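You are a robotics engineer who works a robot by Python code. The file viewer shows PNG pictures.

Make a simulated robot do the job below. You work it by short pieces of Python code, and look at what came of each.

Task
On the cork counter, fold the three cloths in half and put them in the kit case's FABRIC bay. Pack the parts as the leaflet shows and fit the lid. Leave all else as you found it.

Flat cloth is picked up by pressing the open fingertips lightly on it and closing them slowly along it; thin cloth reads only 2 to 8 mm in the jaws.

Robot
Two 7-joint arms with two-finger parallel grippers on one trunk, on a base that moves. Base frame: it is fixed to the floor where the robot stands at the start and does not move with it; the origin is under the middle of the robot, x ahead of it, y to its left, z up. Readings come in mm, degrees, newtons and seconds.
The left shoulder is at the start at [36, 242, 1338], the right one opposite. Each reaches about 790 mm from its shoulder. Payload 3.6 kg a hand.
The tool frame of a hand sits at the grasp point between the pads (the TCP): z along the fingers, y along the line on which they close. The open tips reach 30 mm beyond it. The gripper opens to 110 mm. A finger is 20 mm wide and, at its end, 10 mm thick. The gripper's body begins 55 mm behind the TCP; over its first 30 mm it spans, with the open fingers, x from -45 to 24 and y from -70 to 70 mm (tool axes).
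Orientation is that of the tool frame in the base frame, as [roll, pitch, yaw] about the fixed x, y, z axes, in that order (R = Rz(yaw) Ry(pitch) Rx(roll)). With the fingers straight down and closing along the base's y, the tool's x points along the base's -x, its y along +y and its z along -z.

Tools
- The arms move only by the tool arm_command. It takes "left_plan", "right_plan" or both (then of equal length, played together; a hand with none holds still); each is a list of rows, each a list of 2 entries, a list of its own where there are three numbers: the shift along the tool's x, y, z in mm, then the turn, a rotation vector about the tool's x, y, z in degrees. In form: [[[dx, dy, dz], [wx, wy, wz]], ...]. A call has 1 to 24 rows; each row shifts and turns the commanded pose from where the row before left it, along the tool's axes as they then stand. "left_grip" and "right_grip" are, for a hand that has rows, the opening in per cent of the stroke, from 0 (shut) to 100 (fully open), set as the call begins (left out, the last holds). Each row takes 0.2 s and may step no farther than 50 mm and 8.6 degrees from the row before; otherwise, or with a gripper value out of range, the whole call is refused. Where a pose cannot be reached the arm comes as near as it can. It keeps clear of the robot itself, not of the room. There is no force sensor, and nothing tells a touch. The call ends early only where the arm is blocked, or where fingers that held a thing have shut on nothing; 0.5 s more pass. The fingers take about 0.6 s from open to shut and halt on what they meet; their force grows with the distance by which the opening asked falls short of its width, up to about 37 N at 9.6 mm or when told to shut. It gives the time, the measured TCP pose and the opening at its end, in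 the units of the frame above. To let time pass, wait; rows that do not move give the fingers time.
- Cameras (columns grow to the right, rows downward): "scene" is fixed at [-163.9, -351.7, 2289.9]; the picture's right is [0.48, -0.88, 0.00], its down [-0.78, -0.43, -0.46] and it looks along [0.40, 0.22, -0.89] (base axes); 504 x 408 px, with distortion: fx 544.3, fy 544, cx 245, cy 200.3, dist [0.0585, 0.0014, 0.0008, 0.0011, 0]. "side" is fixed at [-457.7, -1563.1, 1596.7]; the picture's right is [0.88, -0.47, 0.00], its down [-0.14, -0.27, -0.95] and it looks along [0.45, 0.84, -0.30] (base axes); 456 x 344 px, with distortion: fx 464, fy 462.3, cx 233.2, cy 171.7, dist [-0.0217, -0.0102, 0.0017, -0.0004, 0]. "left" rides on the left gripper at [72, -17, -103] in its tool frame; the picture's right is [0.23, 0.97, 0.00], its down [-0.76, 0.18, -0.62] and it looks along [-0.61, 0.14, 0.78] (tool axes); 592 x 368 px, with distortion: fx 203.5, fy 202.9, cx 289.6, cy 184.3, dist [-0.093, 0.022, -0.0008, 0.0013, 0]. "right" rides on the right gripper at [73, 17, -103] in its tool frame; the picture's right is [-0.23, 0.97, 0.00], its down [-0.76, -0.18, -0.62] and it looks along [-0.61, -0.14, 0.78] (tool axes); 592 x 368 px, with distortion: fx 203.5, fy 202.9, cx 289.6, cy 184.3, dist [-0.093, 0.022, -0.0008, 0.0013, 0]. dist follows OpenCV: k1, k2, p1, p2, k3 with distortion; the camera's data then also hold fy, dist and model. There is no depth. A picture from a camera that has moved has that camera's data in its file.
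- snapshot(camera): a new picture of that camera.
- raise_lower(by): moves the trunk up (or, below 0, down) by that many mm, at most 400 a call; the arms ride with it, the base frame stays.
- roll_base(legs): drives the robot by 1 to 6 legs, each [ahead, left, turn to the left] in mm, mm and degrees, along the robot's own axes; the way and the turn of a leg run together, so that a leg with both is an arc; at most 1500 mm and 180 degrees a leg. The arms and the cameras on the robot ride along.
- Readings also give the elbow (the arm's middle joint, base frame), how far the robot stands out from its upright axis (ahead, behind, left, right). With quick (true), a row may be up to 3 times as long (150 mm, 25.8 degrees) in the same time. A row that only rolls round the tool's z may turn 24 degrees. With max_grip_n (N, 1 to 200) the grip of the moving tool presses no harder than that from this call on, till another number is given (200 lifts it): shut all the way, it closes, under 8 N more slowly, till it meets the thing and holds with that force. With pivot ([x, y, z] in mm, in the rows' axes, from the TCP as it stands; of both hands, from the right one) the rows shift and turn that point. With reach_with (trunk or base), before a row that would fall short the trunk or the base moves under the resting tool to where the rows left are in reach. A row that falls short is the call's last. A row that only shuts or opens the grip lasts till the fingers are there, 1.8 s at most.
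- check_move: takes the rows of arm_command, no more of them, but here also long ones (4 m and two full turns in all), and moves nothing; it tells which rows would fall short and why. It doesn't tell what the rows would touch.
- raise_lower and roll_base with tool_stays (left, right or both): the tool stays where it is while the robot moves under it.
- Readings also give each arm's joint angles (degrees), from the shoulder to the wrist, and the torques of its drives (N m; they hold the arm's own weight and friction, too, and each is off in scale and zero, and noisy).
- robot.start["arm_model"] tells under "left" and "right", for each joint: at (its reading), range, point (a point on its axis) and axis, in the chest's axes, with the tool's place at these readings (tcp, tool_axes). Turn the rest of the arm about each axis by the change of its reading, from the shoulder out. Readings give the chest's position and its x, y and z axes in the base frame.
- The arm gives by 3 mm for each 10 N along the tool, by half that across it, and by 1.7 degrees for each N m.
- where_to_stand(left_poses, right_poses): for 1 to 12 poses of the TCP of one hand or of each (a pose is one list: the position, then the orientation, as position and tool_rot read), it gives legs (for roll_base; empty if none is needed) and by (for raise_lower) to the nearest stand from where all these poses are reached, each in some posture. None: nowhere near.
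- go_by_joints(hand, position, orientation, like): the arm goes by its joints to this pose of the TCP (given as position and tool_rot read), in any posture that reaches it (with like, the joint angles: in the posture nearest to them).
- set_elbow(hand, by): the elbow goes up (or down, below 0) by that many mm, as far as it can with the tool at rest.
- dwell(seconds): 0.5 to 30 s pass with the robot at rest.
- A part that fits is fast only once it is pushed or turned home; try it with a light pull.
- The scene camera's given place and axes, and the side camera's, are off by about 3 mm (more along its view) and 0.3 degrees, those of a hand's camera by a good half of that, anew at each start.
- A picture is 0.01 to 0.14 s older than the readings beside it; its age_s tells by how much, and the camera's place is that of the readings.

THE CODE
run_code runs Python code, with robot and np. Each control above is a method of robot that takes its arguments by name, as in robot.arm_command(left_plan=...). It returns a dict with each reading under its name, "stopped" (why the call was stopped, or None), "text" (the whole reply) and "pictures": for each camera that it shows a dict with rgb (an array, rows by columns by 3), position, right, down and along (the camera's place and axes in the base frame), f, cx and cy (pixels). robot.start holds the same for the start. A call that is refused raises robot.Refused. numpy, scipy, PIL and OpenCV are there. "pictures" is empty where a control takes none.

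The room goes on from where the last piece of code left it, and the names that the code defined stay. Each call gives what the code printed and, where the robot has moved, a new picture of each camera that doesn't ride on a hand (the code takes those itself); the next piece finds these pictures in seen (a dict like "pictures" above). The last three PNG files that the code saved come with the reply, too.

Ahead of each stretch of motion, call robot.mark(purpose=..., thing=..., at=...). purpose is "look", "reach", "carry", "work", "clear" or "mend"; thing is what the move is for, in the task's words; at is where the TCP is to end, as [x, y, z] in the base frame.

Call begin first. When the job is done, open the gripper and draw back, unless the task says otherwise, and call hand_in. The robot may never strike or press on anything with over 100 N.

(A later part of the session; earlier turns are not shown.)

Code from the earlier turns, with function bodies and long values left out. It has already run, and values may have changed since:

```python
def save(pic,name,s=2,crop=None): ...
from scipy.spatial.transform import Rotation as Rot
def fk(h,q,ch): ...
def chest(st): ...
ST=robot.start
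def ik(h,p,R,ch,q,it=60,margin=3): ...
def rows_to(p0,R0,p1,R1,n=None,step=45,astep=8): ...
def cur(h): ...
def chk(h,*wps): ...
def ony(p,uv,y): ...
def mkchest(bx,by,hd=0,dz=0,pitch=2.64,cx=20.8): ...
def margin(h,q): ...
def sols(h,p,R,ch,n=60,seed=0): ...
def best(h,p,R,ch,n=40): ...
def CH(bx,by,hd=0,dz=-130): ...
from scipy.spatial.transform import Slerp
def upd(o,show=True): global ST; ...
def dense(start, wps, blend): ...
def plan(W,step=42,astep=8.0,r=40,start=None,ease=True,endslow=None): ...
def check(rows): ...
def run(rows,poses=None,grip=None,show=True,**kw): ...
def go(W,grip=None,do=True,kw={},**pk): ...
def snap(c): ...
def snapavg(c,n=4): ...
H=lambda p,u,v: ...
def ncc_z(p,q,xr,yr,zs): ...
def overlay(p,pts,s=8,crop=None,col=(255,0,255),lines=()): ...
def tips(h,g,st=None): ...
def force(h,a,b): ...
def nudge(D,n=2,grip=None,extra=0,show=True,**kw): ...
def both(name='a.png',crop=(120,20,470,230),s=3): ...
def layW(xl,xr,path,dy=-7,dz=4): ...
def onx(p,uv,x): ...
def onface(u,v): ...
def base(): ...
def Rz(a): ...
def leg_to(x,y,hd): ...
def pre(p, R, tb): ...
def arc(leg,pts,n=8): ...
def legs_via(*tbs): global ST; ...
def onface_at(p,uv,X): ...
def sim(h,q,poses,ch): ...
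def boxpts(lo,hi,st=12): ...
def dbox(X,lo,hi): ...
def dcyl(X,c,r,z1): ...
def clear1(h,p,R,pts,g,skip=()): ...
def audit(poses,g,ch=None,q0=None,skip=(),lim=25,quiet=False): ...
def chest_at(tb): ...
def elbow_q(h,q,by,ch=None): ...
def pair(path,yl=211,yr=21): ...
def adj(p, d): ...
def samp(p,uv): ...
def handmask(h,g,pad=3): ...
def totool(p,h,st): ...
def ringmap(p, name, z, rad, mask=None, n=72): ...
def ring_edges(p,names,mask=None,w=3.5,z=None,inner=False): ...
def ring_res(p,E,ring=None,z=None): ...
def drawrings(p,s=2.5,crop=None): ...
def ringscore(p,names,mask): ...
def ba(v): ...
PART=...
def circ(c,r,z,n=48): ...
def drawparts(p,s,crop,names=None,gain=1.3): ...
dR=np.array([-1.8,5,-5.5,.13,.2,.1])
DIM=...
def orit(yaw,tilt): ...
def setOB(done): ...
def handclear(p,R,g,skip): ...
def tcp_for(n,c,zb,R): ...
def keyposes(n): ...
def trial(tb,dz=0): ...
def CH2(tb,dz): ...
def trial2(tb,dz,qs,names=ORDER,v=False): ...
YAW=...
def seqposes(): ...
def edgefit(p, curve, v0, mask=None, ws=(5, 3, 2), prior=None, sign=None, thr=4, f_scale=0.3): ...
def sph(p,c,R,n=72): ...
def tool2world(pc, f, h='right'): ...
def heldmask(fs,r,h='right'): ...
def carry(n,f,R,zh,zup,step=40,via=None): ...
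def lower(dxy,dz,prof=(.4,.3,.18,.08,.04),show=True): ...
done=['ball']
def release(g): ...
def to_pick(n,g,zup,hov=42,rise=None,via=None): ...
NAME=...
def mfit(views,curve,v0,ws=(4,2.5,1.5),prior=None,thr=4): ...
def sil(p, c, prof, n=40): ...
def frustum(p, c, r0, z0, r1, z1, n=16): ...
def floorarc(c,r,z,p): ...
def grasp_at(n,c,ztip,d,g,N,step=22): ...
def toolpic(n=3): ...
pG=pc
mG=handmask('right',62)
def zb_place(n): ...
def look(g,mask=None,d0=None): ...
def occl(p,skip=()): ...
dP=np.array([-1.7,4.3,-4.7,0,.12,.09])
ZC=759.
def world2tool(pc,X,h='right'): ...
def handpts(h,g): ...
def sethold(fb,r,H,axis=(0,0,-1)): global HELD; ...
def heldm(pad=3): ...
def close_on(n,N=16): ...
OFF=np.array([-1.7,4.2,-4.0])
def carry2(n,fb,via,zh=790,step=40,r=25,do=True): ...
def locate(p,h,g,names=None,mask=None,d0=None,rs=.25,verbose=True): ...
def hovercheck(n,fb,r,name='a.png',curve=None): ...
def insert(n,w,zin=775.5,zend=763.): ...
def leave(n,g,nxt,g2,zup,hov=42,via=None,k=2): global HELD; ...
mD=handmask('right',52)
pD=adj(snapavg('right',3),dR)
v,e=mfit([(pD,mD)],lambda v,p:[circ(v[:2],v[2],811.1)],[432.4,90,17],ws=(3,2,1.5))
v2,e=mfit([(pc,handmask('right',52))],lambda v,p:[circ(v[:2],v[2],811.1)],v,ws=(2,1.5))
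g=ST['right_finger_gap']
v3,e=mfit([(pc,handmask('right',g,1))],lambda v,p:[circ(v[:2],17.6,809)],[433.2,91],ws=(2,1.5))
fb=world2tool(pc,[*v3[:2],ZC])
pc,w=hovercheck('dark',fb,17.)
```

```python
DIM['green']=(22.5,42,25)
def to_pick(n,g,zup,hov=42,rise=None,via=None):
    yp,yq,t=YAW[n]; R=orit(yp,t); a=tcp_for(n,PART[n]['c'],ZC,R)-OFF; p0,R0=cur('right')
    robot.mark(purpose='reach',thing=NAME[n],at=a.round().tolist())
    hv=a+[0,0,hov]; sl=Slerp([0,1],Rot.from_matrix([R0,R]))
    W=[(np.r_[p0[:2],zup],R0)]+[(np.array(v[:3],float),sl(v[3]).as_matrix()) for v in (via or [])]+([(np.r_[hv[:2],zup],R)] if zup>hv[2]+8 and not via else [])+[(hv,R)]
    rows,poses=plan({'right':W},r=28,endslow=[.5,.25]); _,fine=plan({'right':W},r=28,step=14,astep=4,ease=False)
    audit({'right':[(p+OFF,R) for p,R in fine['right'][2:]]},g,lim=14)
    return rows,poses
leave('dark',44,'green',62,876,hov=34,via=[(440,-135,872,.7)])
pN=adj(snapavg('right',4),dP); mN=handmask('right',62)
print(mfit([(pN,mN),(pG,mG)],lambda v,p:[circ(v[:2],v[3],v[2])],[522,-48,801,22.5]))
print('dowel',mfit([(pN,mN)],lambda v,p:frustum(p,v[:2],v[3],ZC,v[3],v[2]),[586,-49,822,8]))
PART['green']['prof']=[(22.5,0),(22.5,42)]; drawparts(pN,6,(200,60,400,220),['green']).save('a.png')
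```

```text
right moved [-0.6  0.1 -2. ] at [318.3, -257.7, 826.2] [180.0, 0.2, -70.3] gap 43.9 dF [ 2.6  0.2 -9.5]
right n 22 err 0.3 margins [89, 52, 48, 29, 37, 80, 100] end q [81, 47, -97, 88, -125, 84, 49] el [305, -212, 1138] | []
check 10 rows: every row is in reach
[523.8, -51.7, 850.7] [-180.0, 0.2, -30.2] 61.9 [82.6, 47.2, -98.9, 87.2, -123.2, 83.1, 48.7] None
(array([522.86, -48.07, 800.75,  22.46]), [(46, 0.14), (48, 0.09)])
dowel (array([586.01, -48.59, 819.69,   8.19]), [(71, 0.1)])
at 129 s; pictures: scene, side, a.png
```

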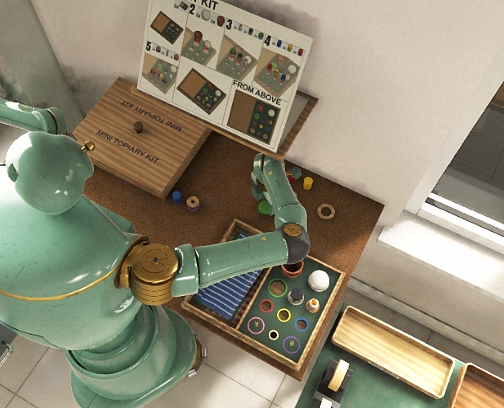

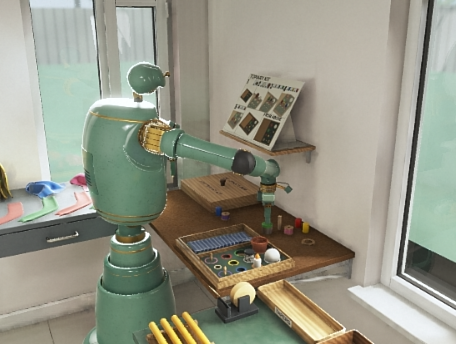

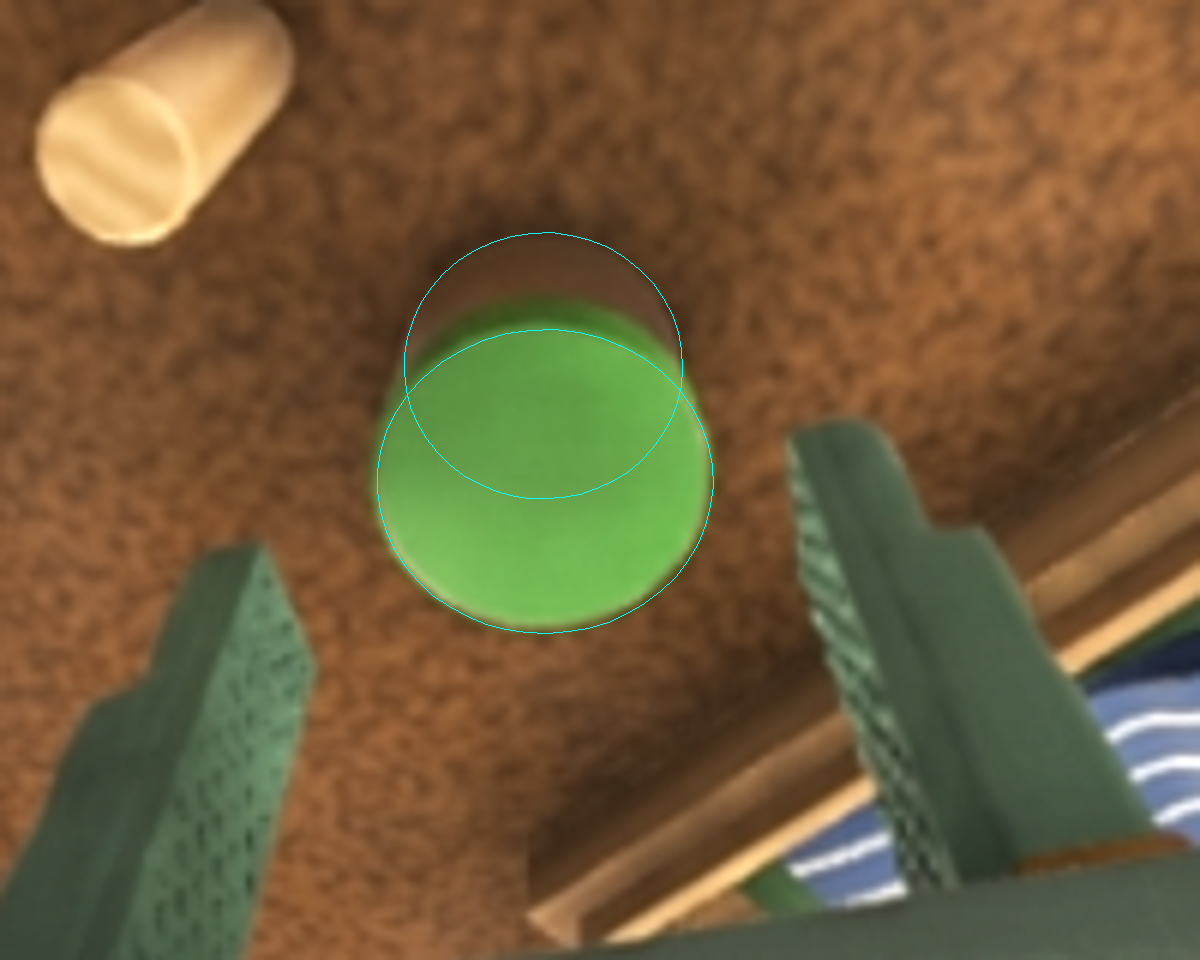

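```python
def pick_round(n,pH,r,ztop,g,dd=None,N=16,ztip=None):
    dd=dP if dd is None else dd
    v,e=mfit([(pH,handmask('right',g))],lambda v,p:[circ(v[:2],r,ztop)],PART[n]['c'],ws=(4,2,1.5)); print('hover',v,e)
    grasp_at(n,v[:2],ZC+DIM[n][2],dd,g,N)
    pc=adj(snapavg('right',4),dd); v2,e=mfit([(pc,handmask('right',g))],lambda v,p:[circ(v[:2],r,v[2])],[*v,ztop],ws=(2.5,1.5)); print('free z',v2,e)
    vv,e=mfit([(pc,handmask('right',g)),(pH,handmask('right',g))],lambda v,p:[circ(v[:2],v[3],v[2])],[*v,ztop,r],ws=(2,1.5)); print('two views',vv,e)
    if np.linalg.norm(v2[:2]-v)>3: print('MISFIT'); return pc,None
    close_on(n,N); gg=ST['right_finger_gap']
    pc=adj(snapavg('right',4),dd); v3,e=mfit([(pc,handmask('right',gg,1))],lambda v,p:[circ(v[:2],r,ztop)],v,ws=(3,2,1.5)); fb=world2tool(pc,[*v3[:2],ZC]); print('held',v3,e,fb.round(2))
    PART[n]['c']=list(v3); PART[n]['prof']=[(r,0),(r,ztop-ZC)]; drawparts(pc,6,(200,60,400,220),[n]).save('a.png')
    sethold(fb,DIM[n][0],DIM[n][1],axis=cur('right')[1].T@[0,0,1]); return pc,fb
pc,fb=pick_round('green',pN,22.46,800.75,62)
carry2('green',fb,[(0,0,858,0),(490,-58,861,.1),(420,-80,874,.4),(335,-150,872,.9),(0,0,868,1)],zh=787,do=False)
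```

```text
hover [522.85 -48.07] [(46, 0.15)]
right n 2 err 0.0 margins [90, 68, 48, 59, 40, 83, 122] end q [78, 45, -99, 83, -124, 79, 50] el [309, -202, 1124] | []
at [524.1, -52.5, 818.8] want [524.6 -52.4 818.7] None
free z [523.12 -47.99 800.8 ] [(45, 0.19)]
two views [522.7  -47.81 800.16  22.53] [(44, 0.21), (46, 0.14)]
right moved [ 0.1 -0.1  0.2] at [524.2, -52.6, 819.0] [179.7, -0.1, -29.7] gap 43.7 dF [0.1 0.5 2. ]
held [522.36 -47.9 ] [(32, 0.25)] [-0.16 -0.33 55.25]
right n 23 err 0.3 margins [87, 56, 43, 19, 31, 80, 99] end q [75, 90, -104, 120, -130, 69, 69] el [107, -315, 1190] | [(('insert', 'held'), 6, 22), (('wF', 'held'), 11, 5)]
check 10 rows: every row is in reach
at 131 s; pictures: scene, side, a.png
```

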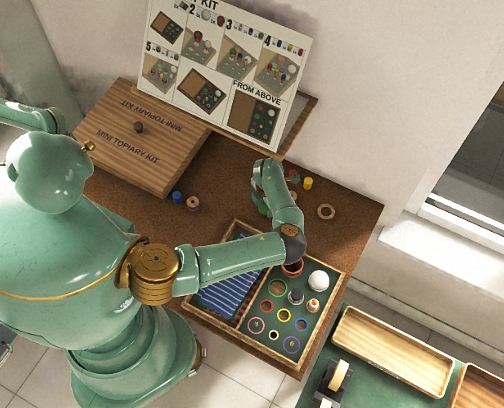

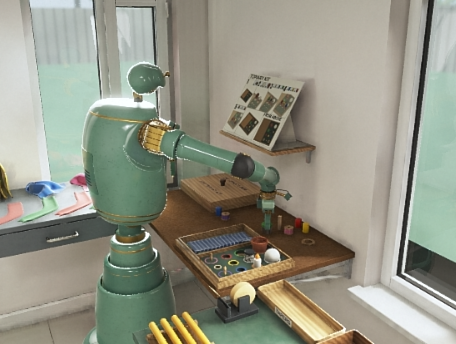

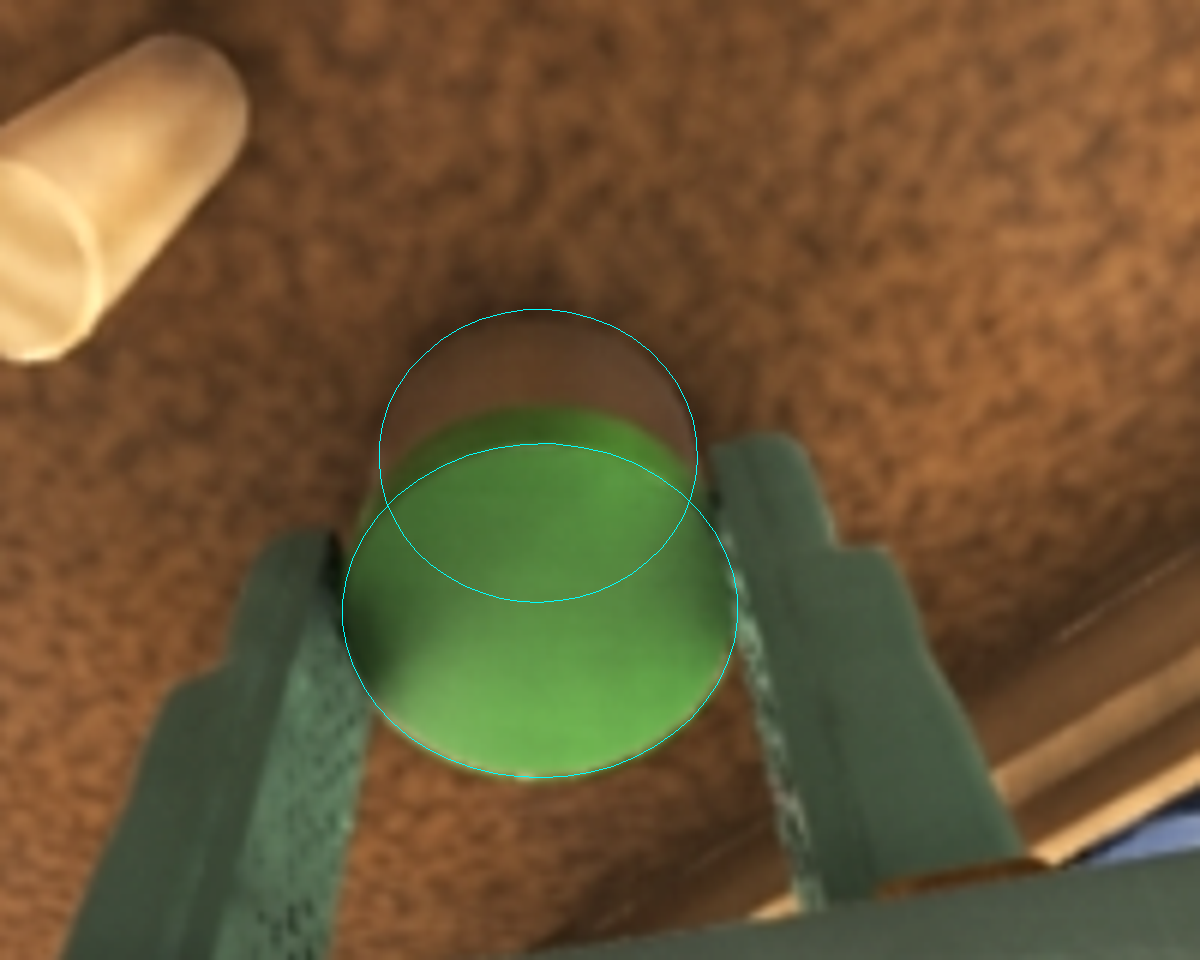

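```python
carry2('green',fb,[(0,0,859,0),(490,-58,862,.1),(420,-80,874,.4),(335,-150,872,.9),(0,0,868,1)],zh=787)
pc,w=hovercheck('green',fb,22.)
```

```text
right n 23 err 0.3 margins [87, 56, 43, 19, 31, 80, 99] end q [75, 90, -104, 120, -130, 69, 69] el [107, -315, 1190] | [(('insert', 'held'), 6, 22), (('wF', 'held'), 12, 5)]
check 10 rows: every row is in reach
[318.7, -199.8, 845.9] [-179.8, 0.0, -51.8] 43.7 [74.5, 90.6, -103.0, 119.9, -128.8, 69.5, 67.4] None
locate [-1.36  4.06 -3.23 -0.2   0.15  0.2 ] n 326 ['blue', 'dowel', 'green', 'pink', 'purple', 'yellow'] rms 0.12
bottom [ 317.69 -195.14  786.88] ring [ 317.52 -194.12] corr [-0.17  1.02]
at 134 s; pictures: scene, side, a.png
```

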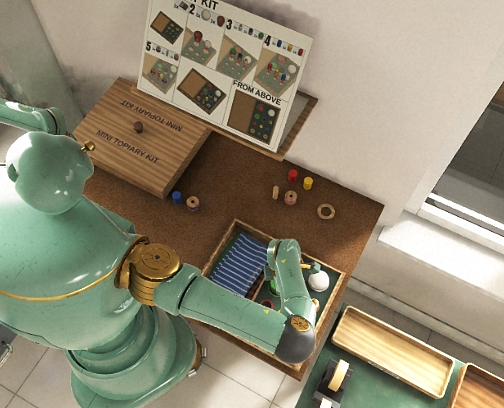

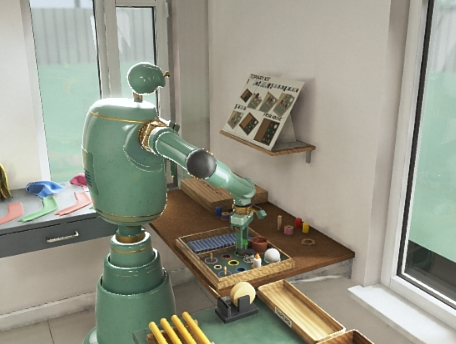

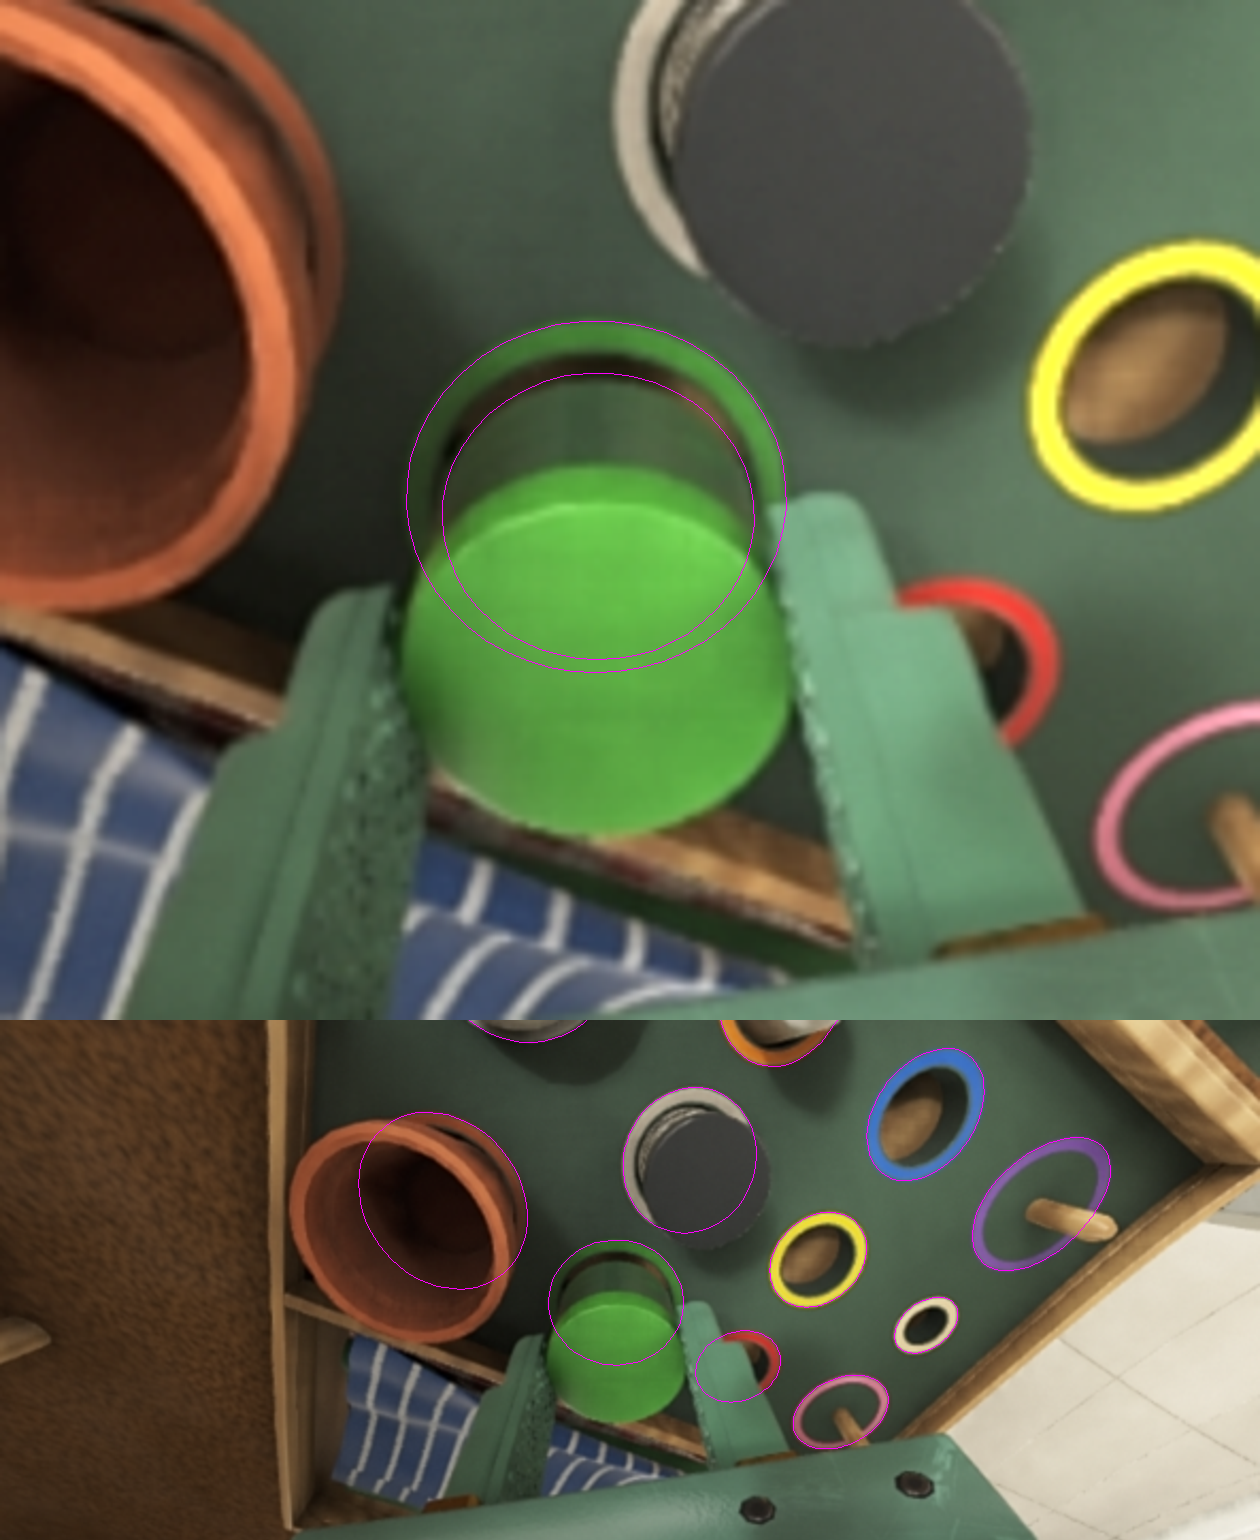

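```python
ok=insert('green',w,zend=763.5)
if ok:
    pc,w=hovercheck('green',fb,22.,'b.png')
    if w[2]<766.5:
        leave('green',52,'blue',52,868,hov=42)
        pH=adj(snapavg('right',4),dP); drawparts(pH,6,(200,60,400,220),['blue','purple']).save('a.png')
```

```text
asked [ -0.2   1.  -11.4] moved [ -0.1   1.3 -11.5] at [318.6, -198.5, 834.4] [-179.9, 0.0, -51.8] gap 43.7 dF [ 0.2 -0.1 -0.8]
asked [  0.   0. -12.] moved [ -0.6   0.1 -11.2] at [318.0, -198.4, 823.2] [-179.9, 0.1, -51.8] gap 43.7 dF [-0.3  0.9  2.1]
locate [-1.5   4.51 -3.29 -0.23  0.07  0.22] n 289 ['blue', 'dowel', 'pink', 'purple', 'yellow'] rms 0.14
bottom [ 317.09 -193.85  764.16] ring [ 317.52 -194.12] corr [ 0.43 -0.27]
right moved [ 0.5 -0.2  0. ] at [318.5, -198.6, 823.2] [-180.0, 0.1, -51.8] gap 51.7 dF [ 1.9 -0.2 -6.9]
right n 32 err 0.3 margins [94, 40, 45, 16, 19, 61, 31] end q [73, 17, -92, 97, -145, 102, 141] el [363, -65, 1082] | []
check 13 rows: every row is in reach
[430.5, 210.8, 855.4] [-179.8, -0.2, -90.2] 51.7 [75.4, 17.1, -93.8, 97.5, -143.3, 100.1, 141.9] None
at 140 s; pictures: scene, side, b.png, a.png
```

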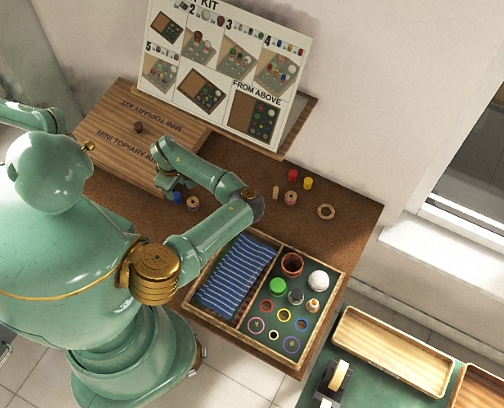

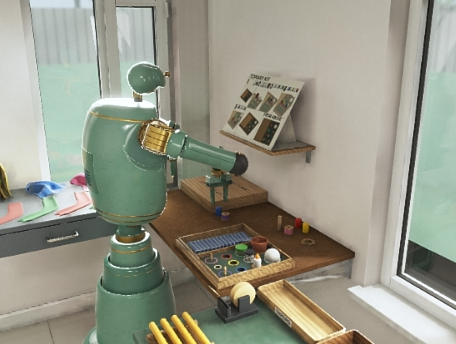

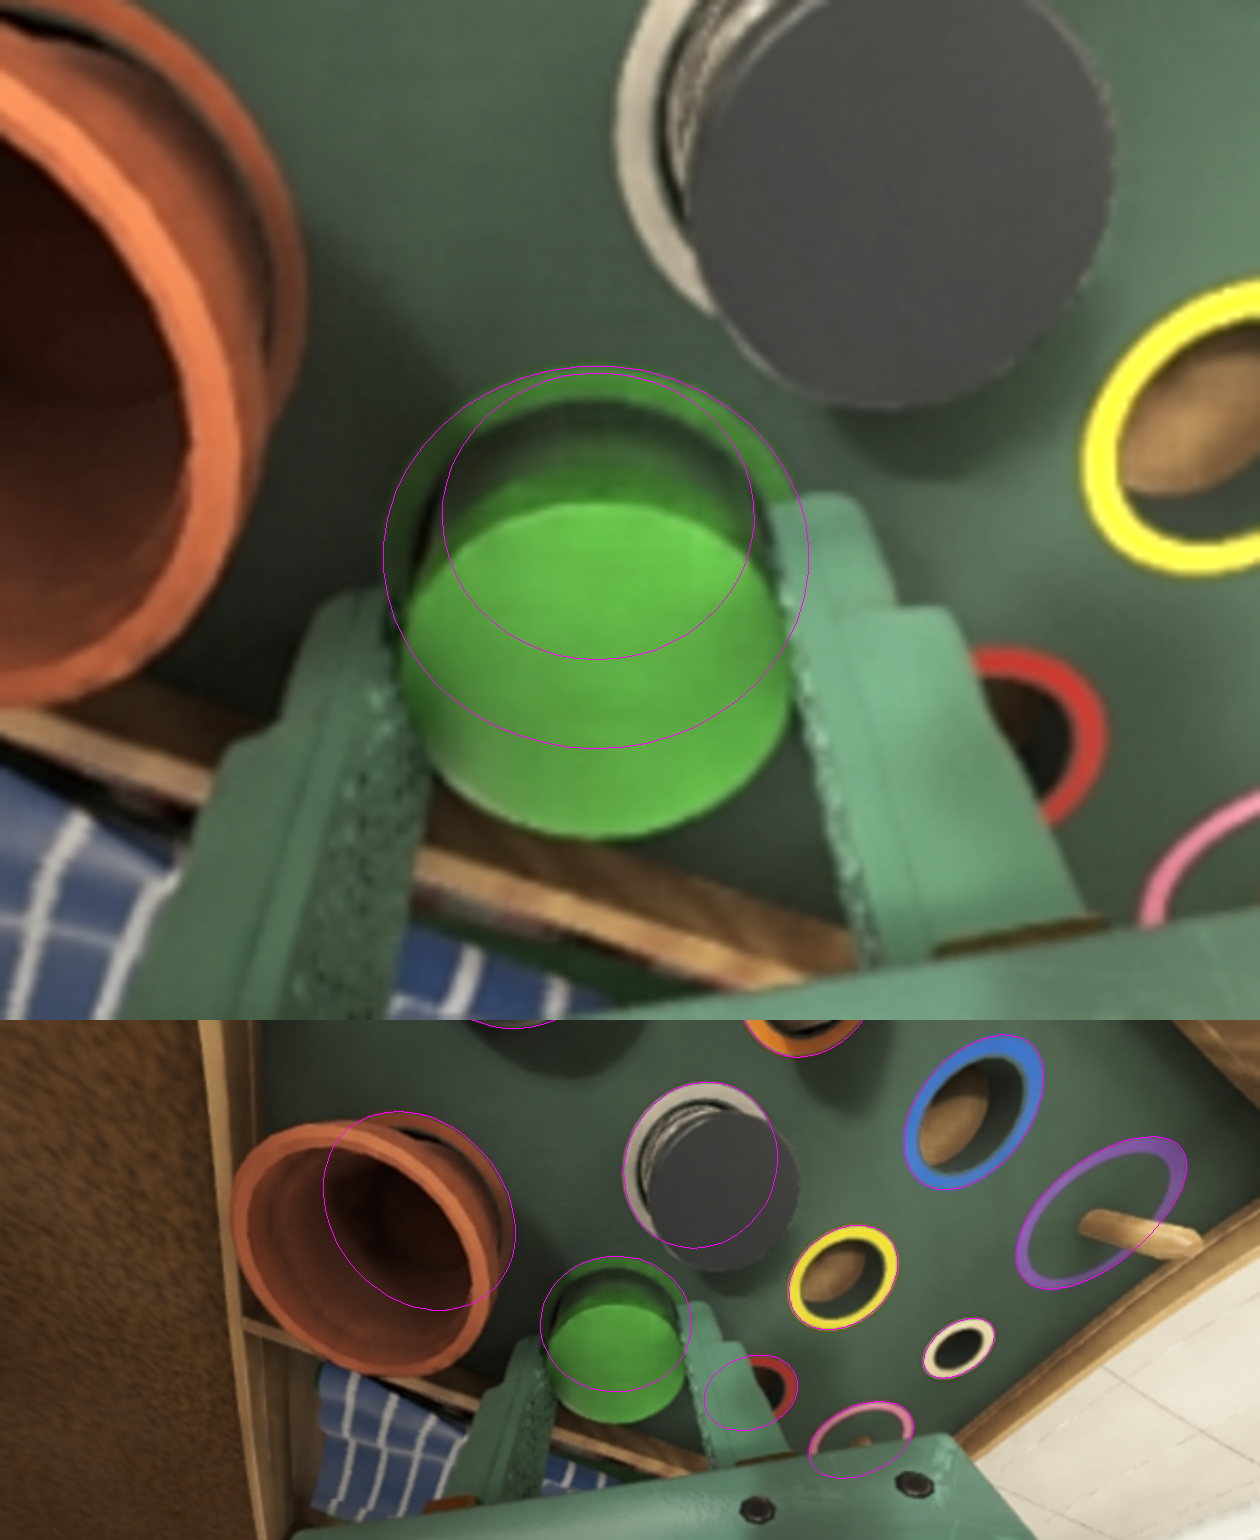

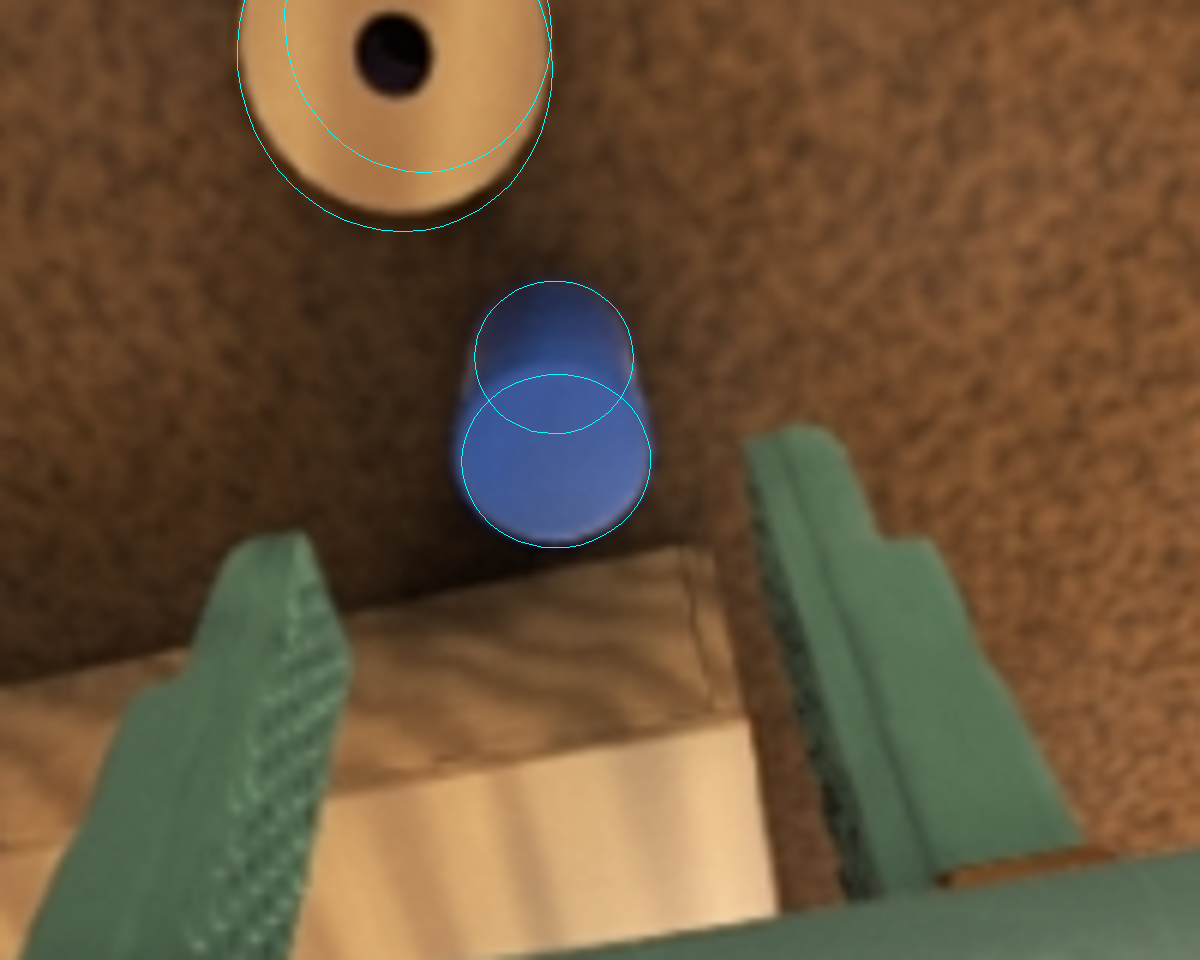

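```python
def outline(p,c,r,z0,z1,n=16):
    d=p['position'][:2]-np.array(c); a0=np.arctan2(d[1],d[0]); D=np.linalg.norm(d)
    if D<r*1.15: return [circ(c,r,z1,48)]
    h=np.arccos(r/D); a=np.linspace(a0+h,a0+2*np.pi-h,28); out=[np.c_[c[0]+r*np.cos(a),c[1]+r*np.sin(a),np.full(28,z1)]]
    return out+frustum(p,c,r,z0,r,z1,n)[1:]
def pick_cyl(n,pH,r,H,g,dd=None,N=16):
    dd=dP if dd is None else dd; gH=ST['right_finger_gap']
    v,e=mfit([(pH,handmask('right',gH))],lambda v,p:outline(p,v[:2],v[2],ZC,ZC+H),[*PART[n]['c'],r],ws=(4,2,1.5)); print('hover',v,e)
    grasp_at(n,v[:2],ZC+DIM[n][2],dd,g,N)
    pc=adj(snapavg('right',4),dd)
    vv,e=mfit([(pc,handmask('right',g)),(pH,handmask('right',gH))],lambda v,p:outline(p,v[:2],v[2],v[3],v[4]),[*v,ZC,ZC+H],ws=(2.5,1.5),prior=lambda v:[(v[3]-ZC)*.3,(v[4]-v[3]-H)*.3]); print('two views',vv,e)
    v2,e=mfit([(pc,handmask('right',g))],lambda v,p:outline(p,v[:2],vv[2],ZC,ZC+H),v[:2],ws=(2.5,1.5)); print('near',v2,e)
    if np.linalg.norm(v2[:2]-v[:2])>3: print('MISFIT'); return pc,None
    close_on(n,N); gg=ST['right_finger_gap']
    pc=adj(snapavg('right',4),dd); v3,e=mfit([(pc,handmask('right',gg,1))],lambda v,p:outline(p,v[:2],vv[2],ZC,ZC+H),v2,ws=(3,2,1.5)); fb=world2tool(pc,[*v3[:2],ZC]); print('held',v3,e,fb.round(2))
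    PART[n]['c']=list(v3); PART[n]['prof']=[(vv[2],0),(vv[2],H)]; drawparts(pc,6,(200,60,400,220),[n]).save('b.png')
    sethold(fb,DIM[n][0],DIM[n][1],axis=cur('right')[1].T@[0,0,1]); return pc,fb
pc,fb=pick_cyl('blue',pH,13.4,40,44)
if fb is not None:
    carry2('blue',fb,[(0,0,868,0),(265,-170,868,.8),(0,0,864,1)],zh=787)
    pc,w=hovercheck('blue',fb,13.4)
```

```text
hover [427.68 213.08  13.21] [(60, 0.18)]
right n 4 err 0.1 margins [96, 39, 52, 48, 18, 65, 30] end q [70, 16, -95, 92, -146, 95, 142] el [355, -59, 1066] | []
at [429.1, 208.2, 815.1] want [429.4 208.8 814.7] None
two views [427.94 213.37  13.33 761.72 797.97] [(60, 0.1), (60, 0.17)]
near [427.83 212.59] [(54, 0.16)]
right moved [ 0.4 -0.5  0.5] at [429.5, 207.7, 815.6] [179.8, 0.2, -90.1] gap 25.8 dF [-1.9 -1.9  2. ]
held [428.72 212.97] [(28, 0.27)] [-0.15 -0.16 51.75]
right n 44 err 0.3 margins [94, 39, 43, 8, 18, 63, 29] end q [69, 103, -104, 111, -116, 57, 81] el [40, -313, 1223] | [(('insert', 'held'), 6, 43)]
check 17 rows: every row is in reach
[257.4, -304.5, 842.6] [179.8, -0.3, -85.1] 25.8 [68.1, 103.5, -102.5, 110.9, -115.4, 58.0, 80.1] None
locate [-1.81  3.36 -2.79 -0.08  0.19  0.13] n 145 ['blue', 'dowel', 'purple', 'yellow'] rms 0.07
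bottom [ 256.04 -300.76  787.83] ring [ 254.51 -301.18] corr [-1.53 -0.42]
at 147 s; pictures: scene, side, b.png, a.png
```

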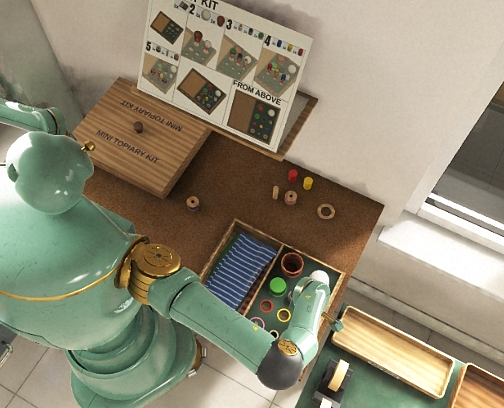

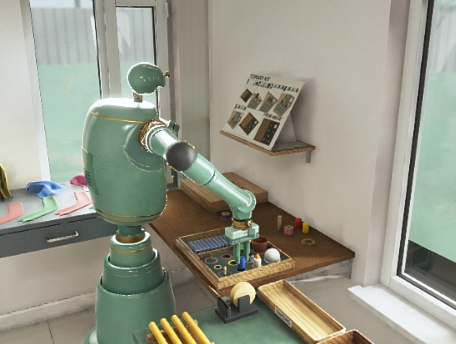

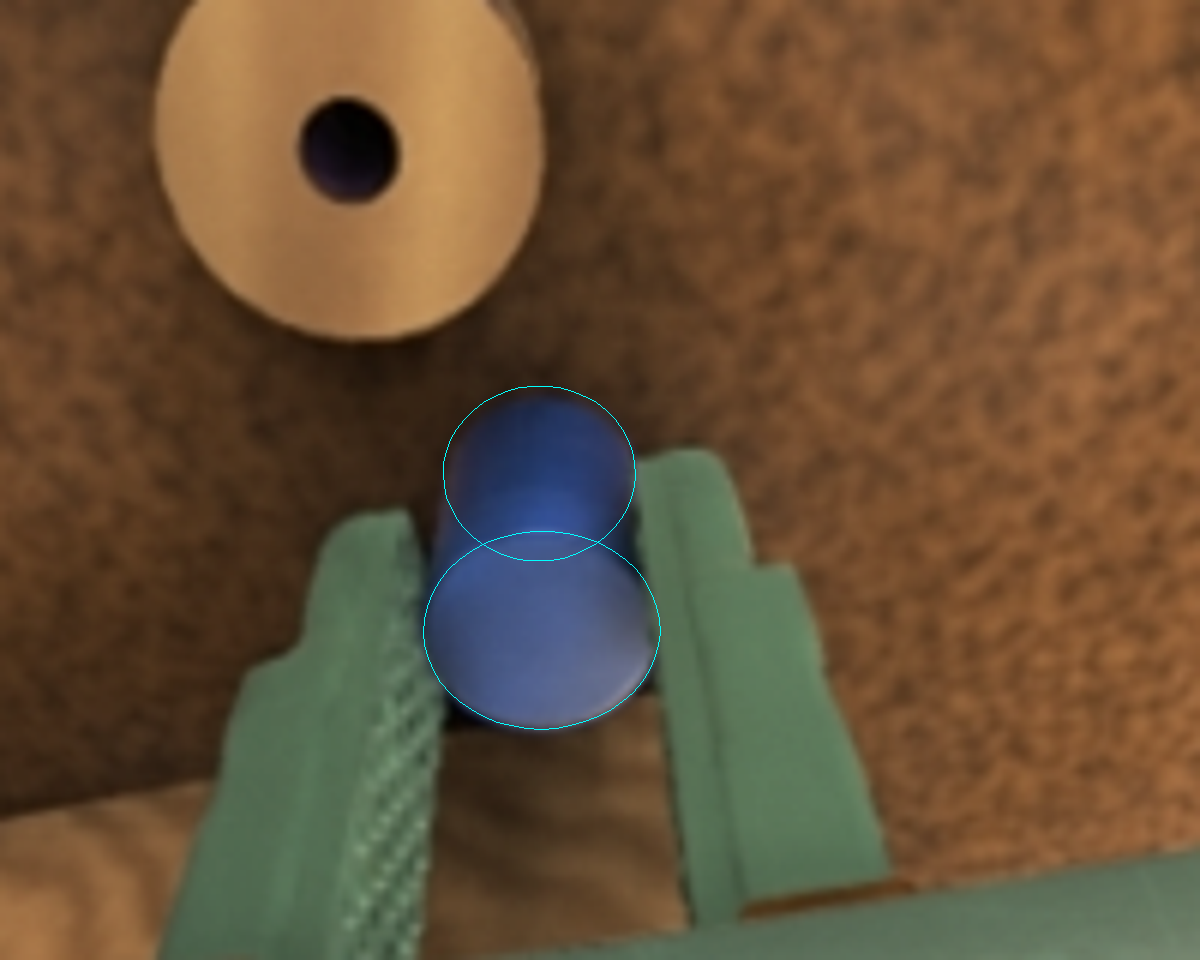

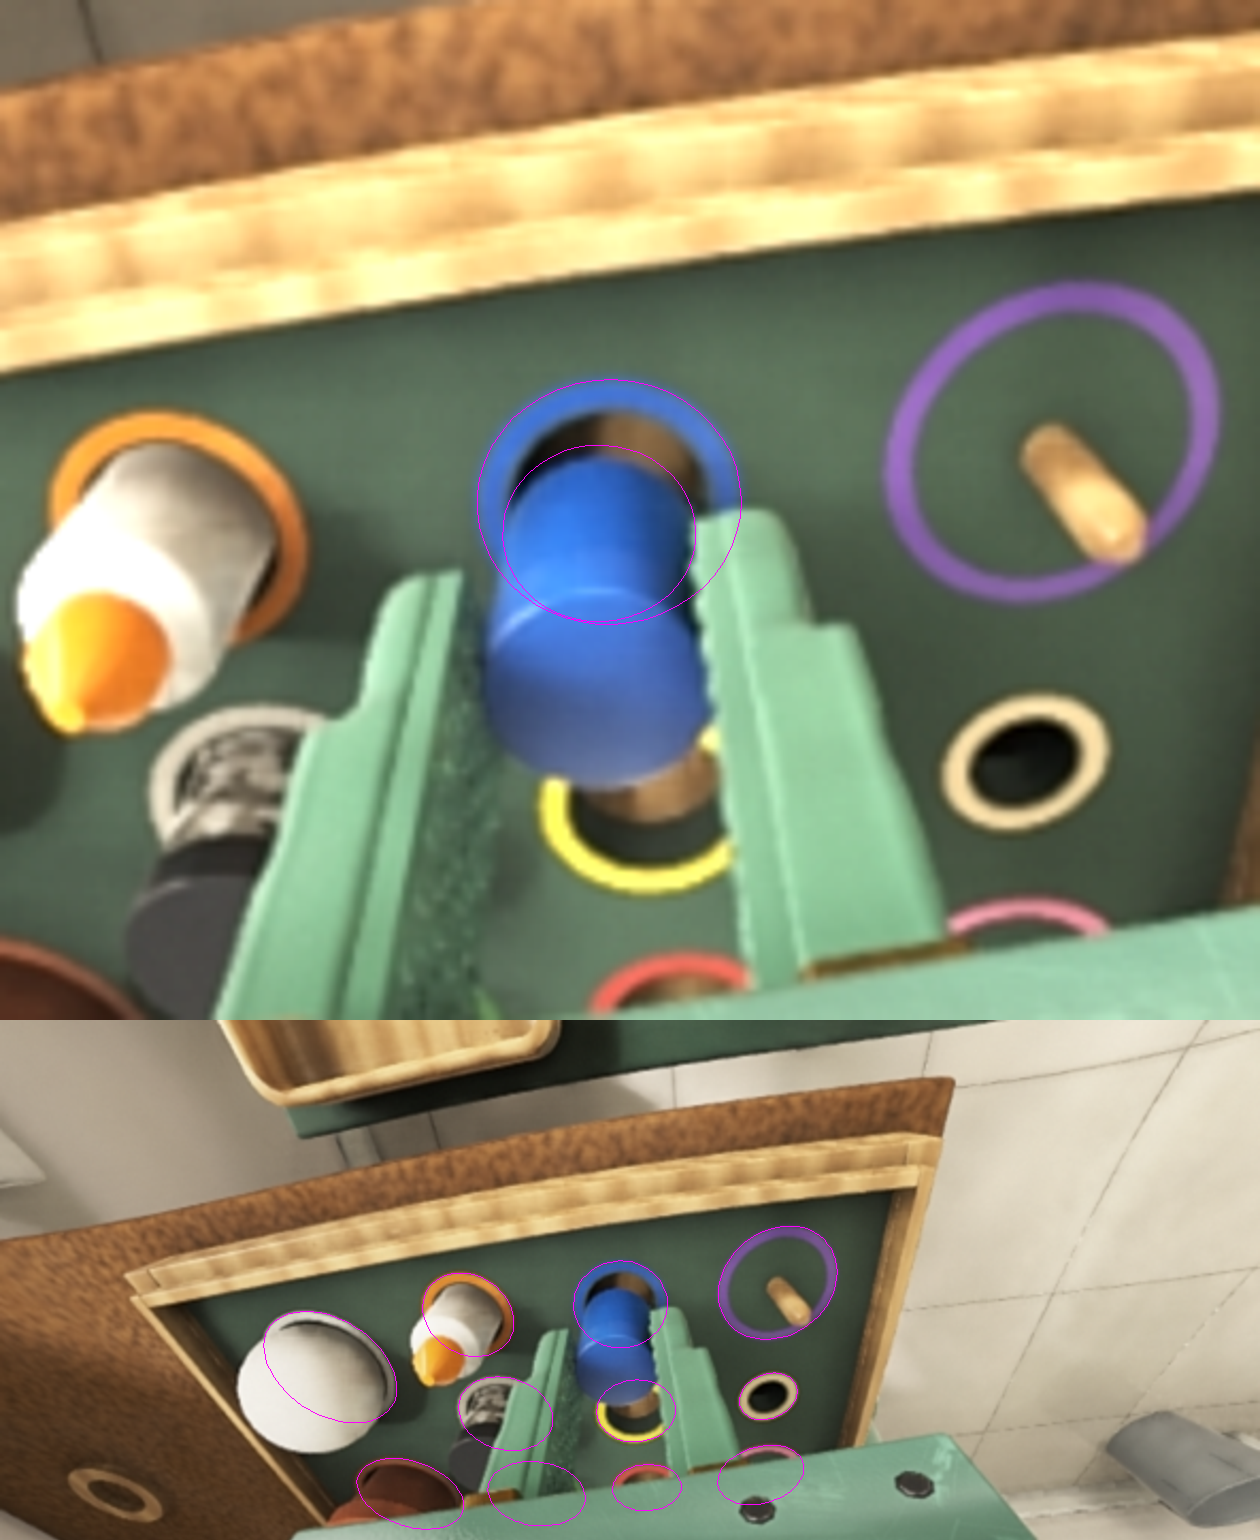

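```python
w=w+[0,.35,0]
ok=insert('blue',w,zend=763.5)
pc,w=hovercheck('blue',fb,13.4)
```

```text
asked [ -1.5  -0.8 -12.3] moved [ -1.7  -1.1 -11.7] at [255.7, -305.6, 830.9] [179.8, -0.3, -85.2] gap 25.8 dF [-0.2  0.6  0.8]
asked [  0.   0. -12.] moved [ -0.3   0.  -10.8] at [255.4, -305.6, 820.1] [179.9, -0.3, -85.2] gap 25.8 dF [-0.5  0.2  4.5]
locate [-1.92  3.78 -2.81 -0.16  0.18  0.19] n 86 ['dowel', 'purple', 'yellow'] rms 0.07
bottom [ 253.87 -301.82  765.13] ring [ 254.51 -301.18] corr [0.64 0.64]
at 149 s; pictures: scene, side, a.png
```

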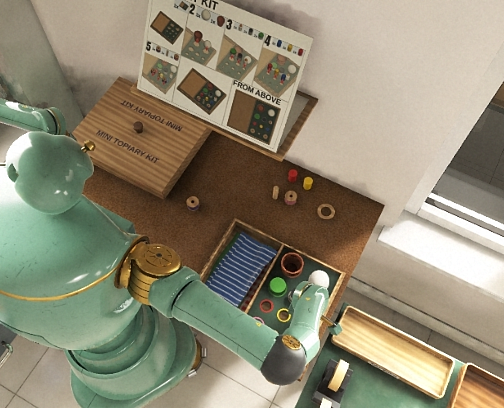

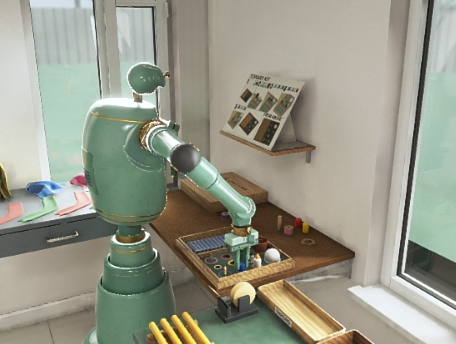

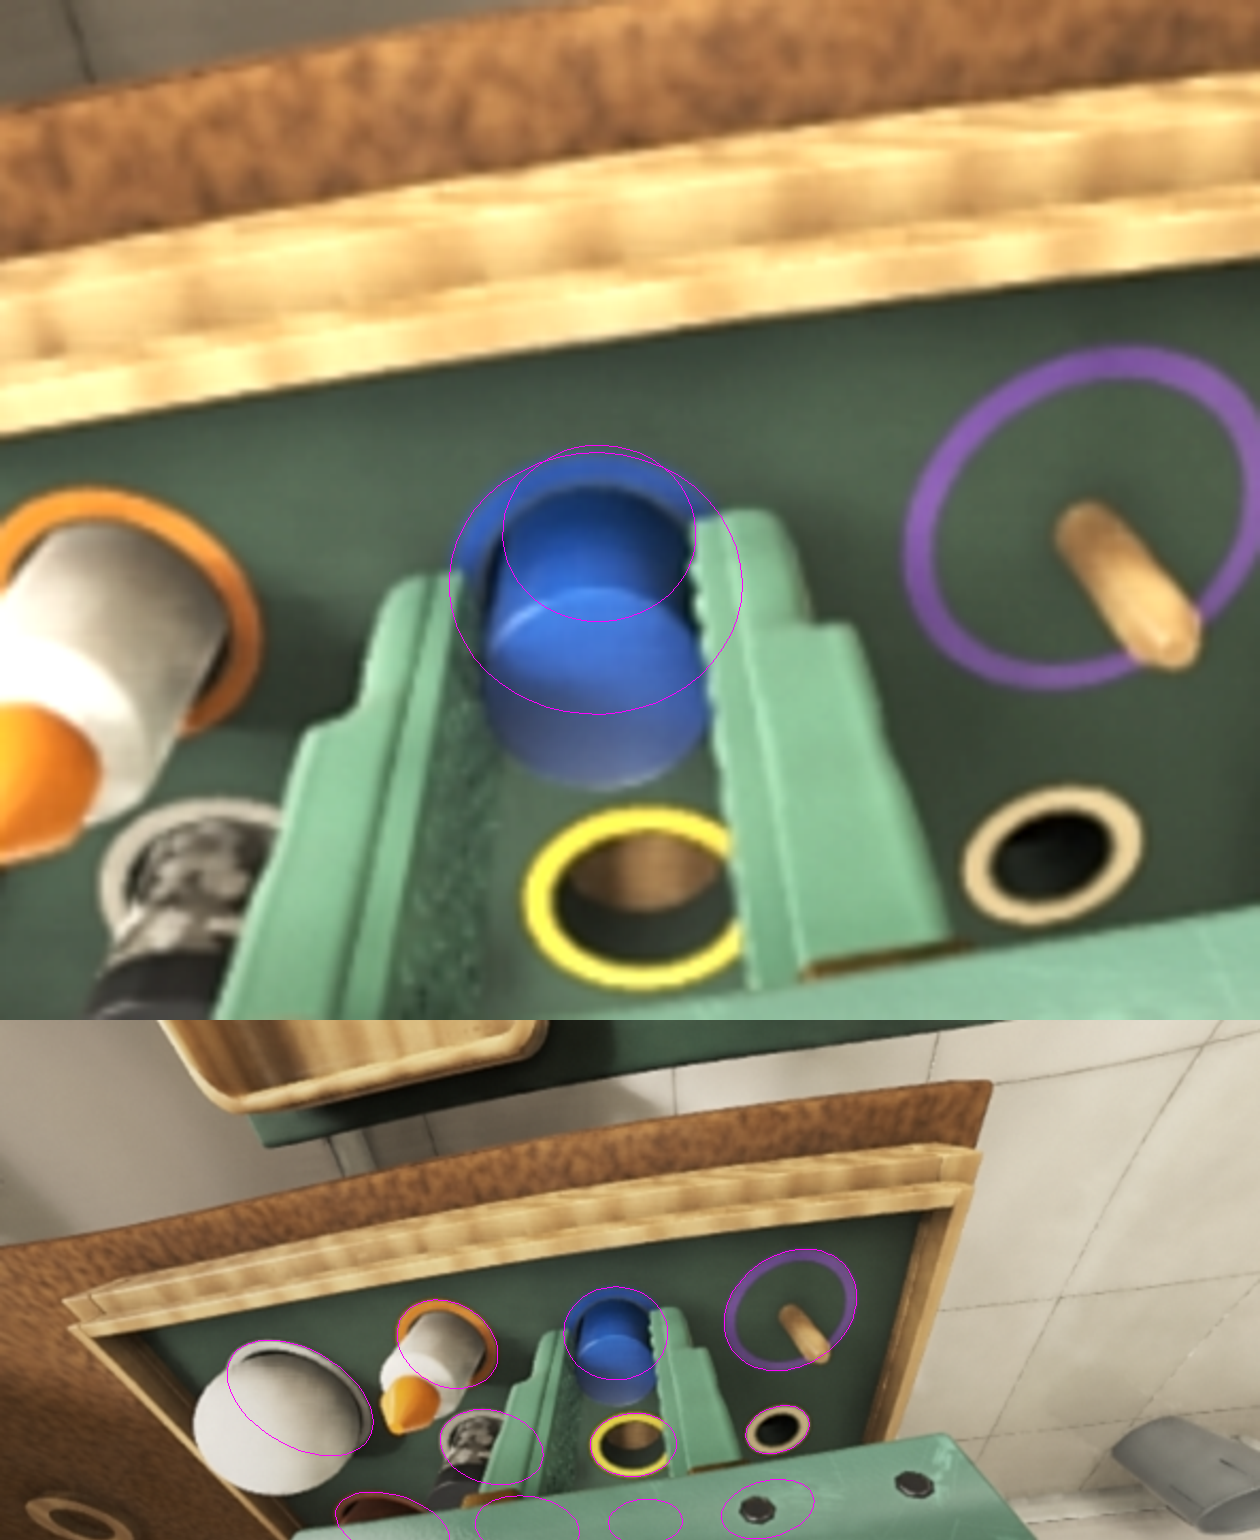

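```python
DIM['yellow']=(13.4,40,23); DIM['red']=(13.4,40,23); DIM['dowel']=(8.1,62,38)
p0=cur('right')[0]; robot.mark(purpose='clear',thing=NAME['blue'],at=[float(p0[0]),float(p0[1]),878])
o=nudge({'right':(0,0,0.8)},n=1,grip={'right':37},max_grip_n=200); HELD=None; done.append('blue'); setOB(done)
rows,poses=to_pick('yellow',37,882,hov=34,via=[(440,-215,885,.6),(610,-140,868,1)]); check(rows)
```

```text
right moved [-0.1 -0.1 -0.5] at [255.3, -305.7, 819.6] [-179.7, 0.0, -85.2] gap 36.8 dF [ 1.4 -0.7 -8.1]
right n 34 err 0.3 margins [94, 40, 46, 27, 28, 95, 93] end q [76, 42, -88, 61, -125, 56, 12] el [317, -189, 1114] | [(('wall', 'cam'), 9, 33)]
check 16 rows: every row is in reach
at 149 s; pictures: scene, side
```

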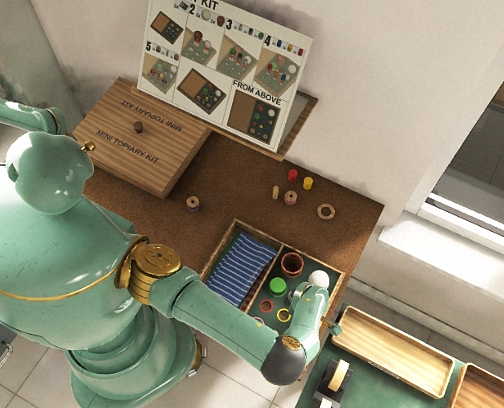

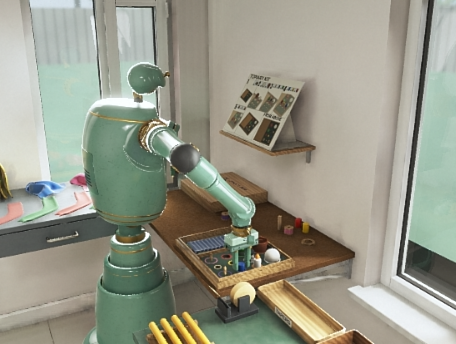

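```python
run(rows,poses)
pH=adj(snapavg('right',4),dP)
for n in ('yellow','red'): PART[n]['prof']=[(13.4,0),(13.4,40)]
drawparts(pH,5,(150,40,430,220),['yellow','red','pink','dowel']).save('a.png'); s=snapavg('side'); save(s,'b.png',10,(240,150,340,260))
```

```text
t 152.8 stopped: None base [15.9, 239.0, 0.0] chest [62.2, 238.0, 1210.1]
  left [315.7, 491.2, 930.1] [-179.8, -0.2, 160.1] gap 50.0 q [81, 68, -94, 142, 102, -100, 86] el [216, 760, 1165]
  right [661.4, -123.0, 846.0] [179.9, -24.6, 0.2] gap 36.8 q [76, 42, -90, 61, -123, 56, 11] el [318, -189, 1118]
at 153 s; pictures: scene, side, a.png, b.png
```

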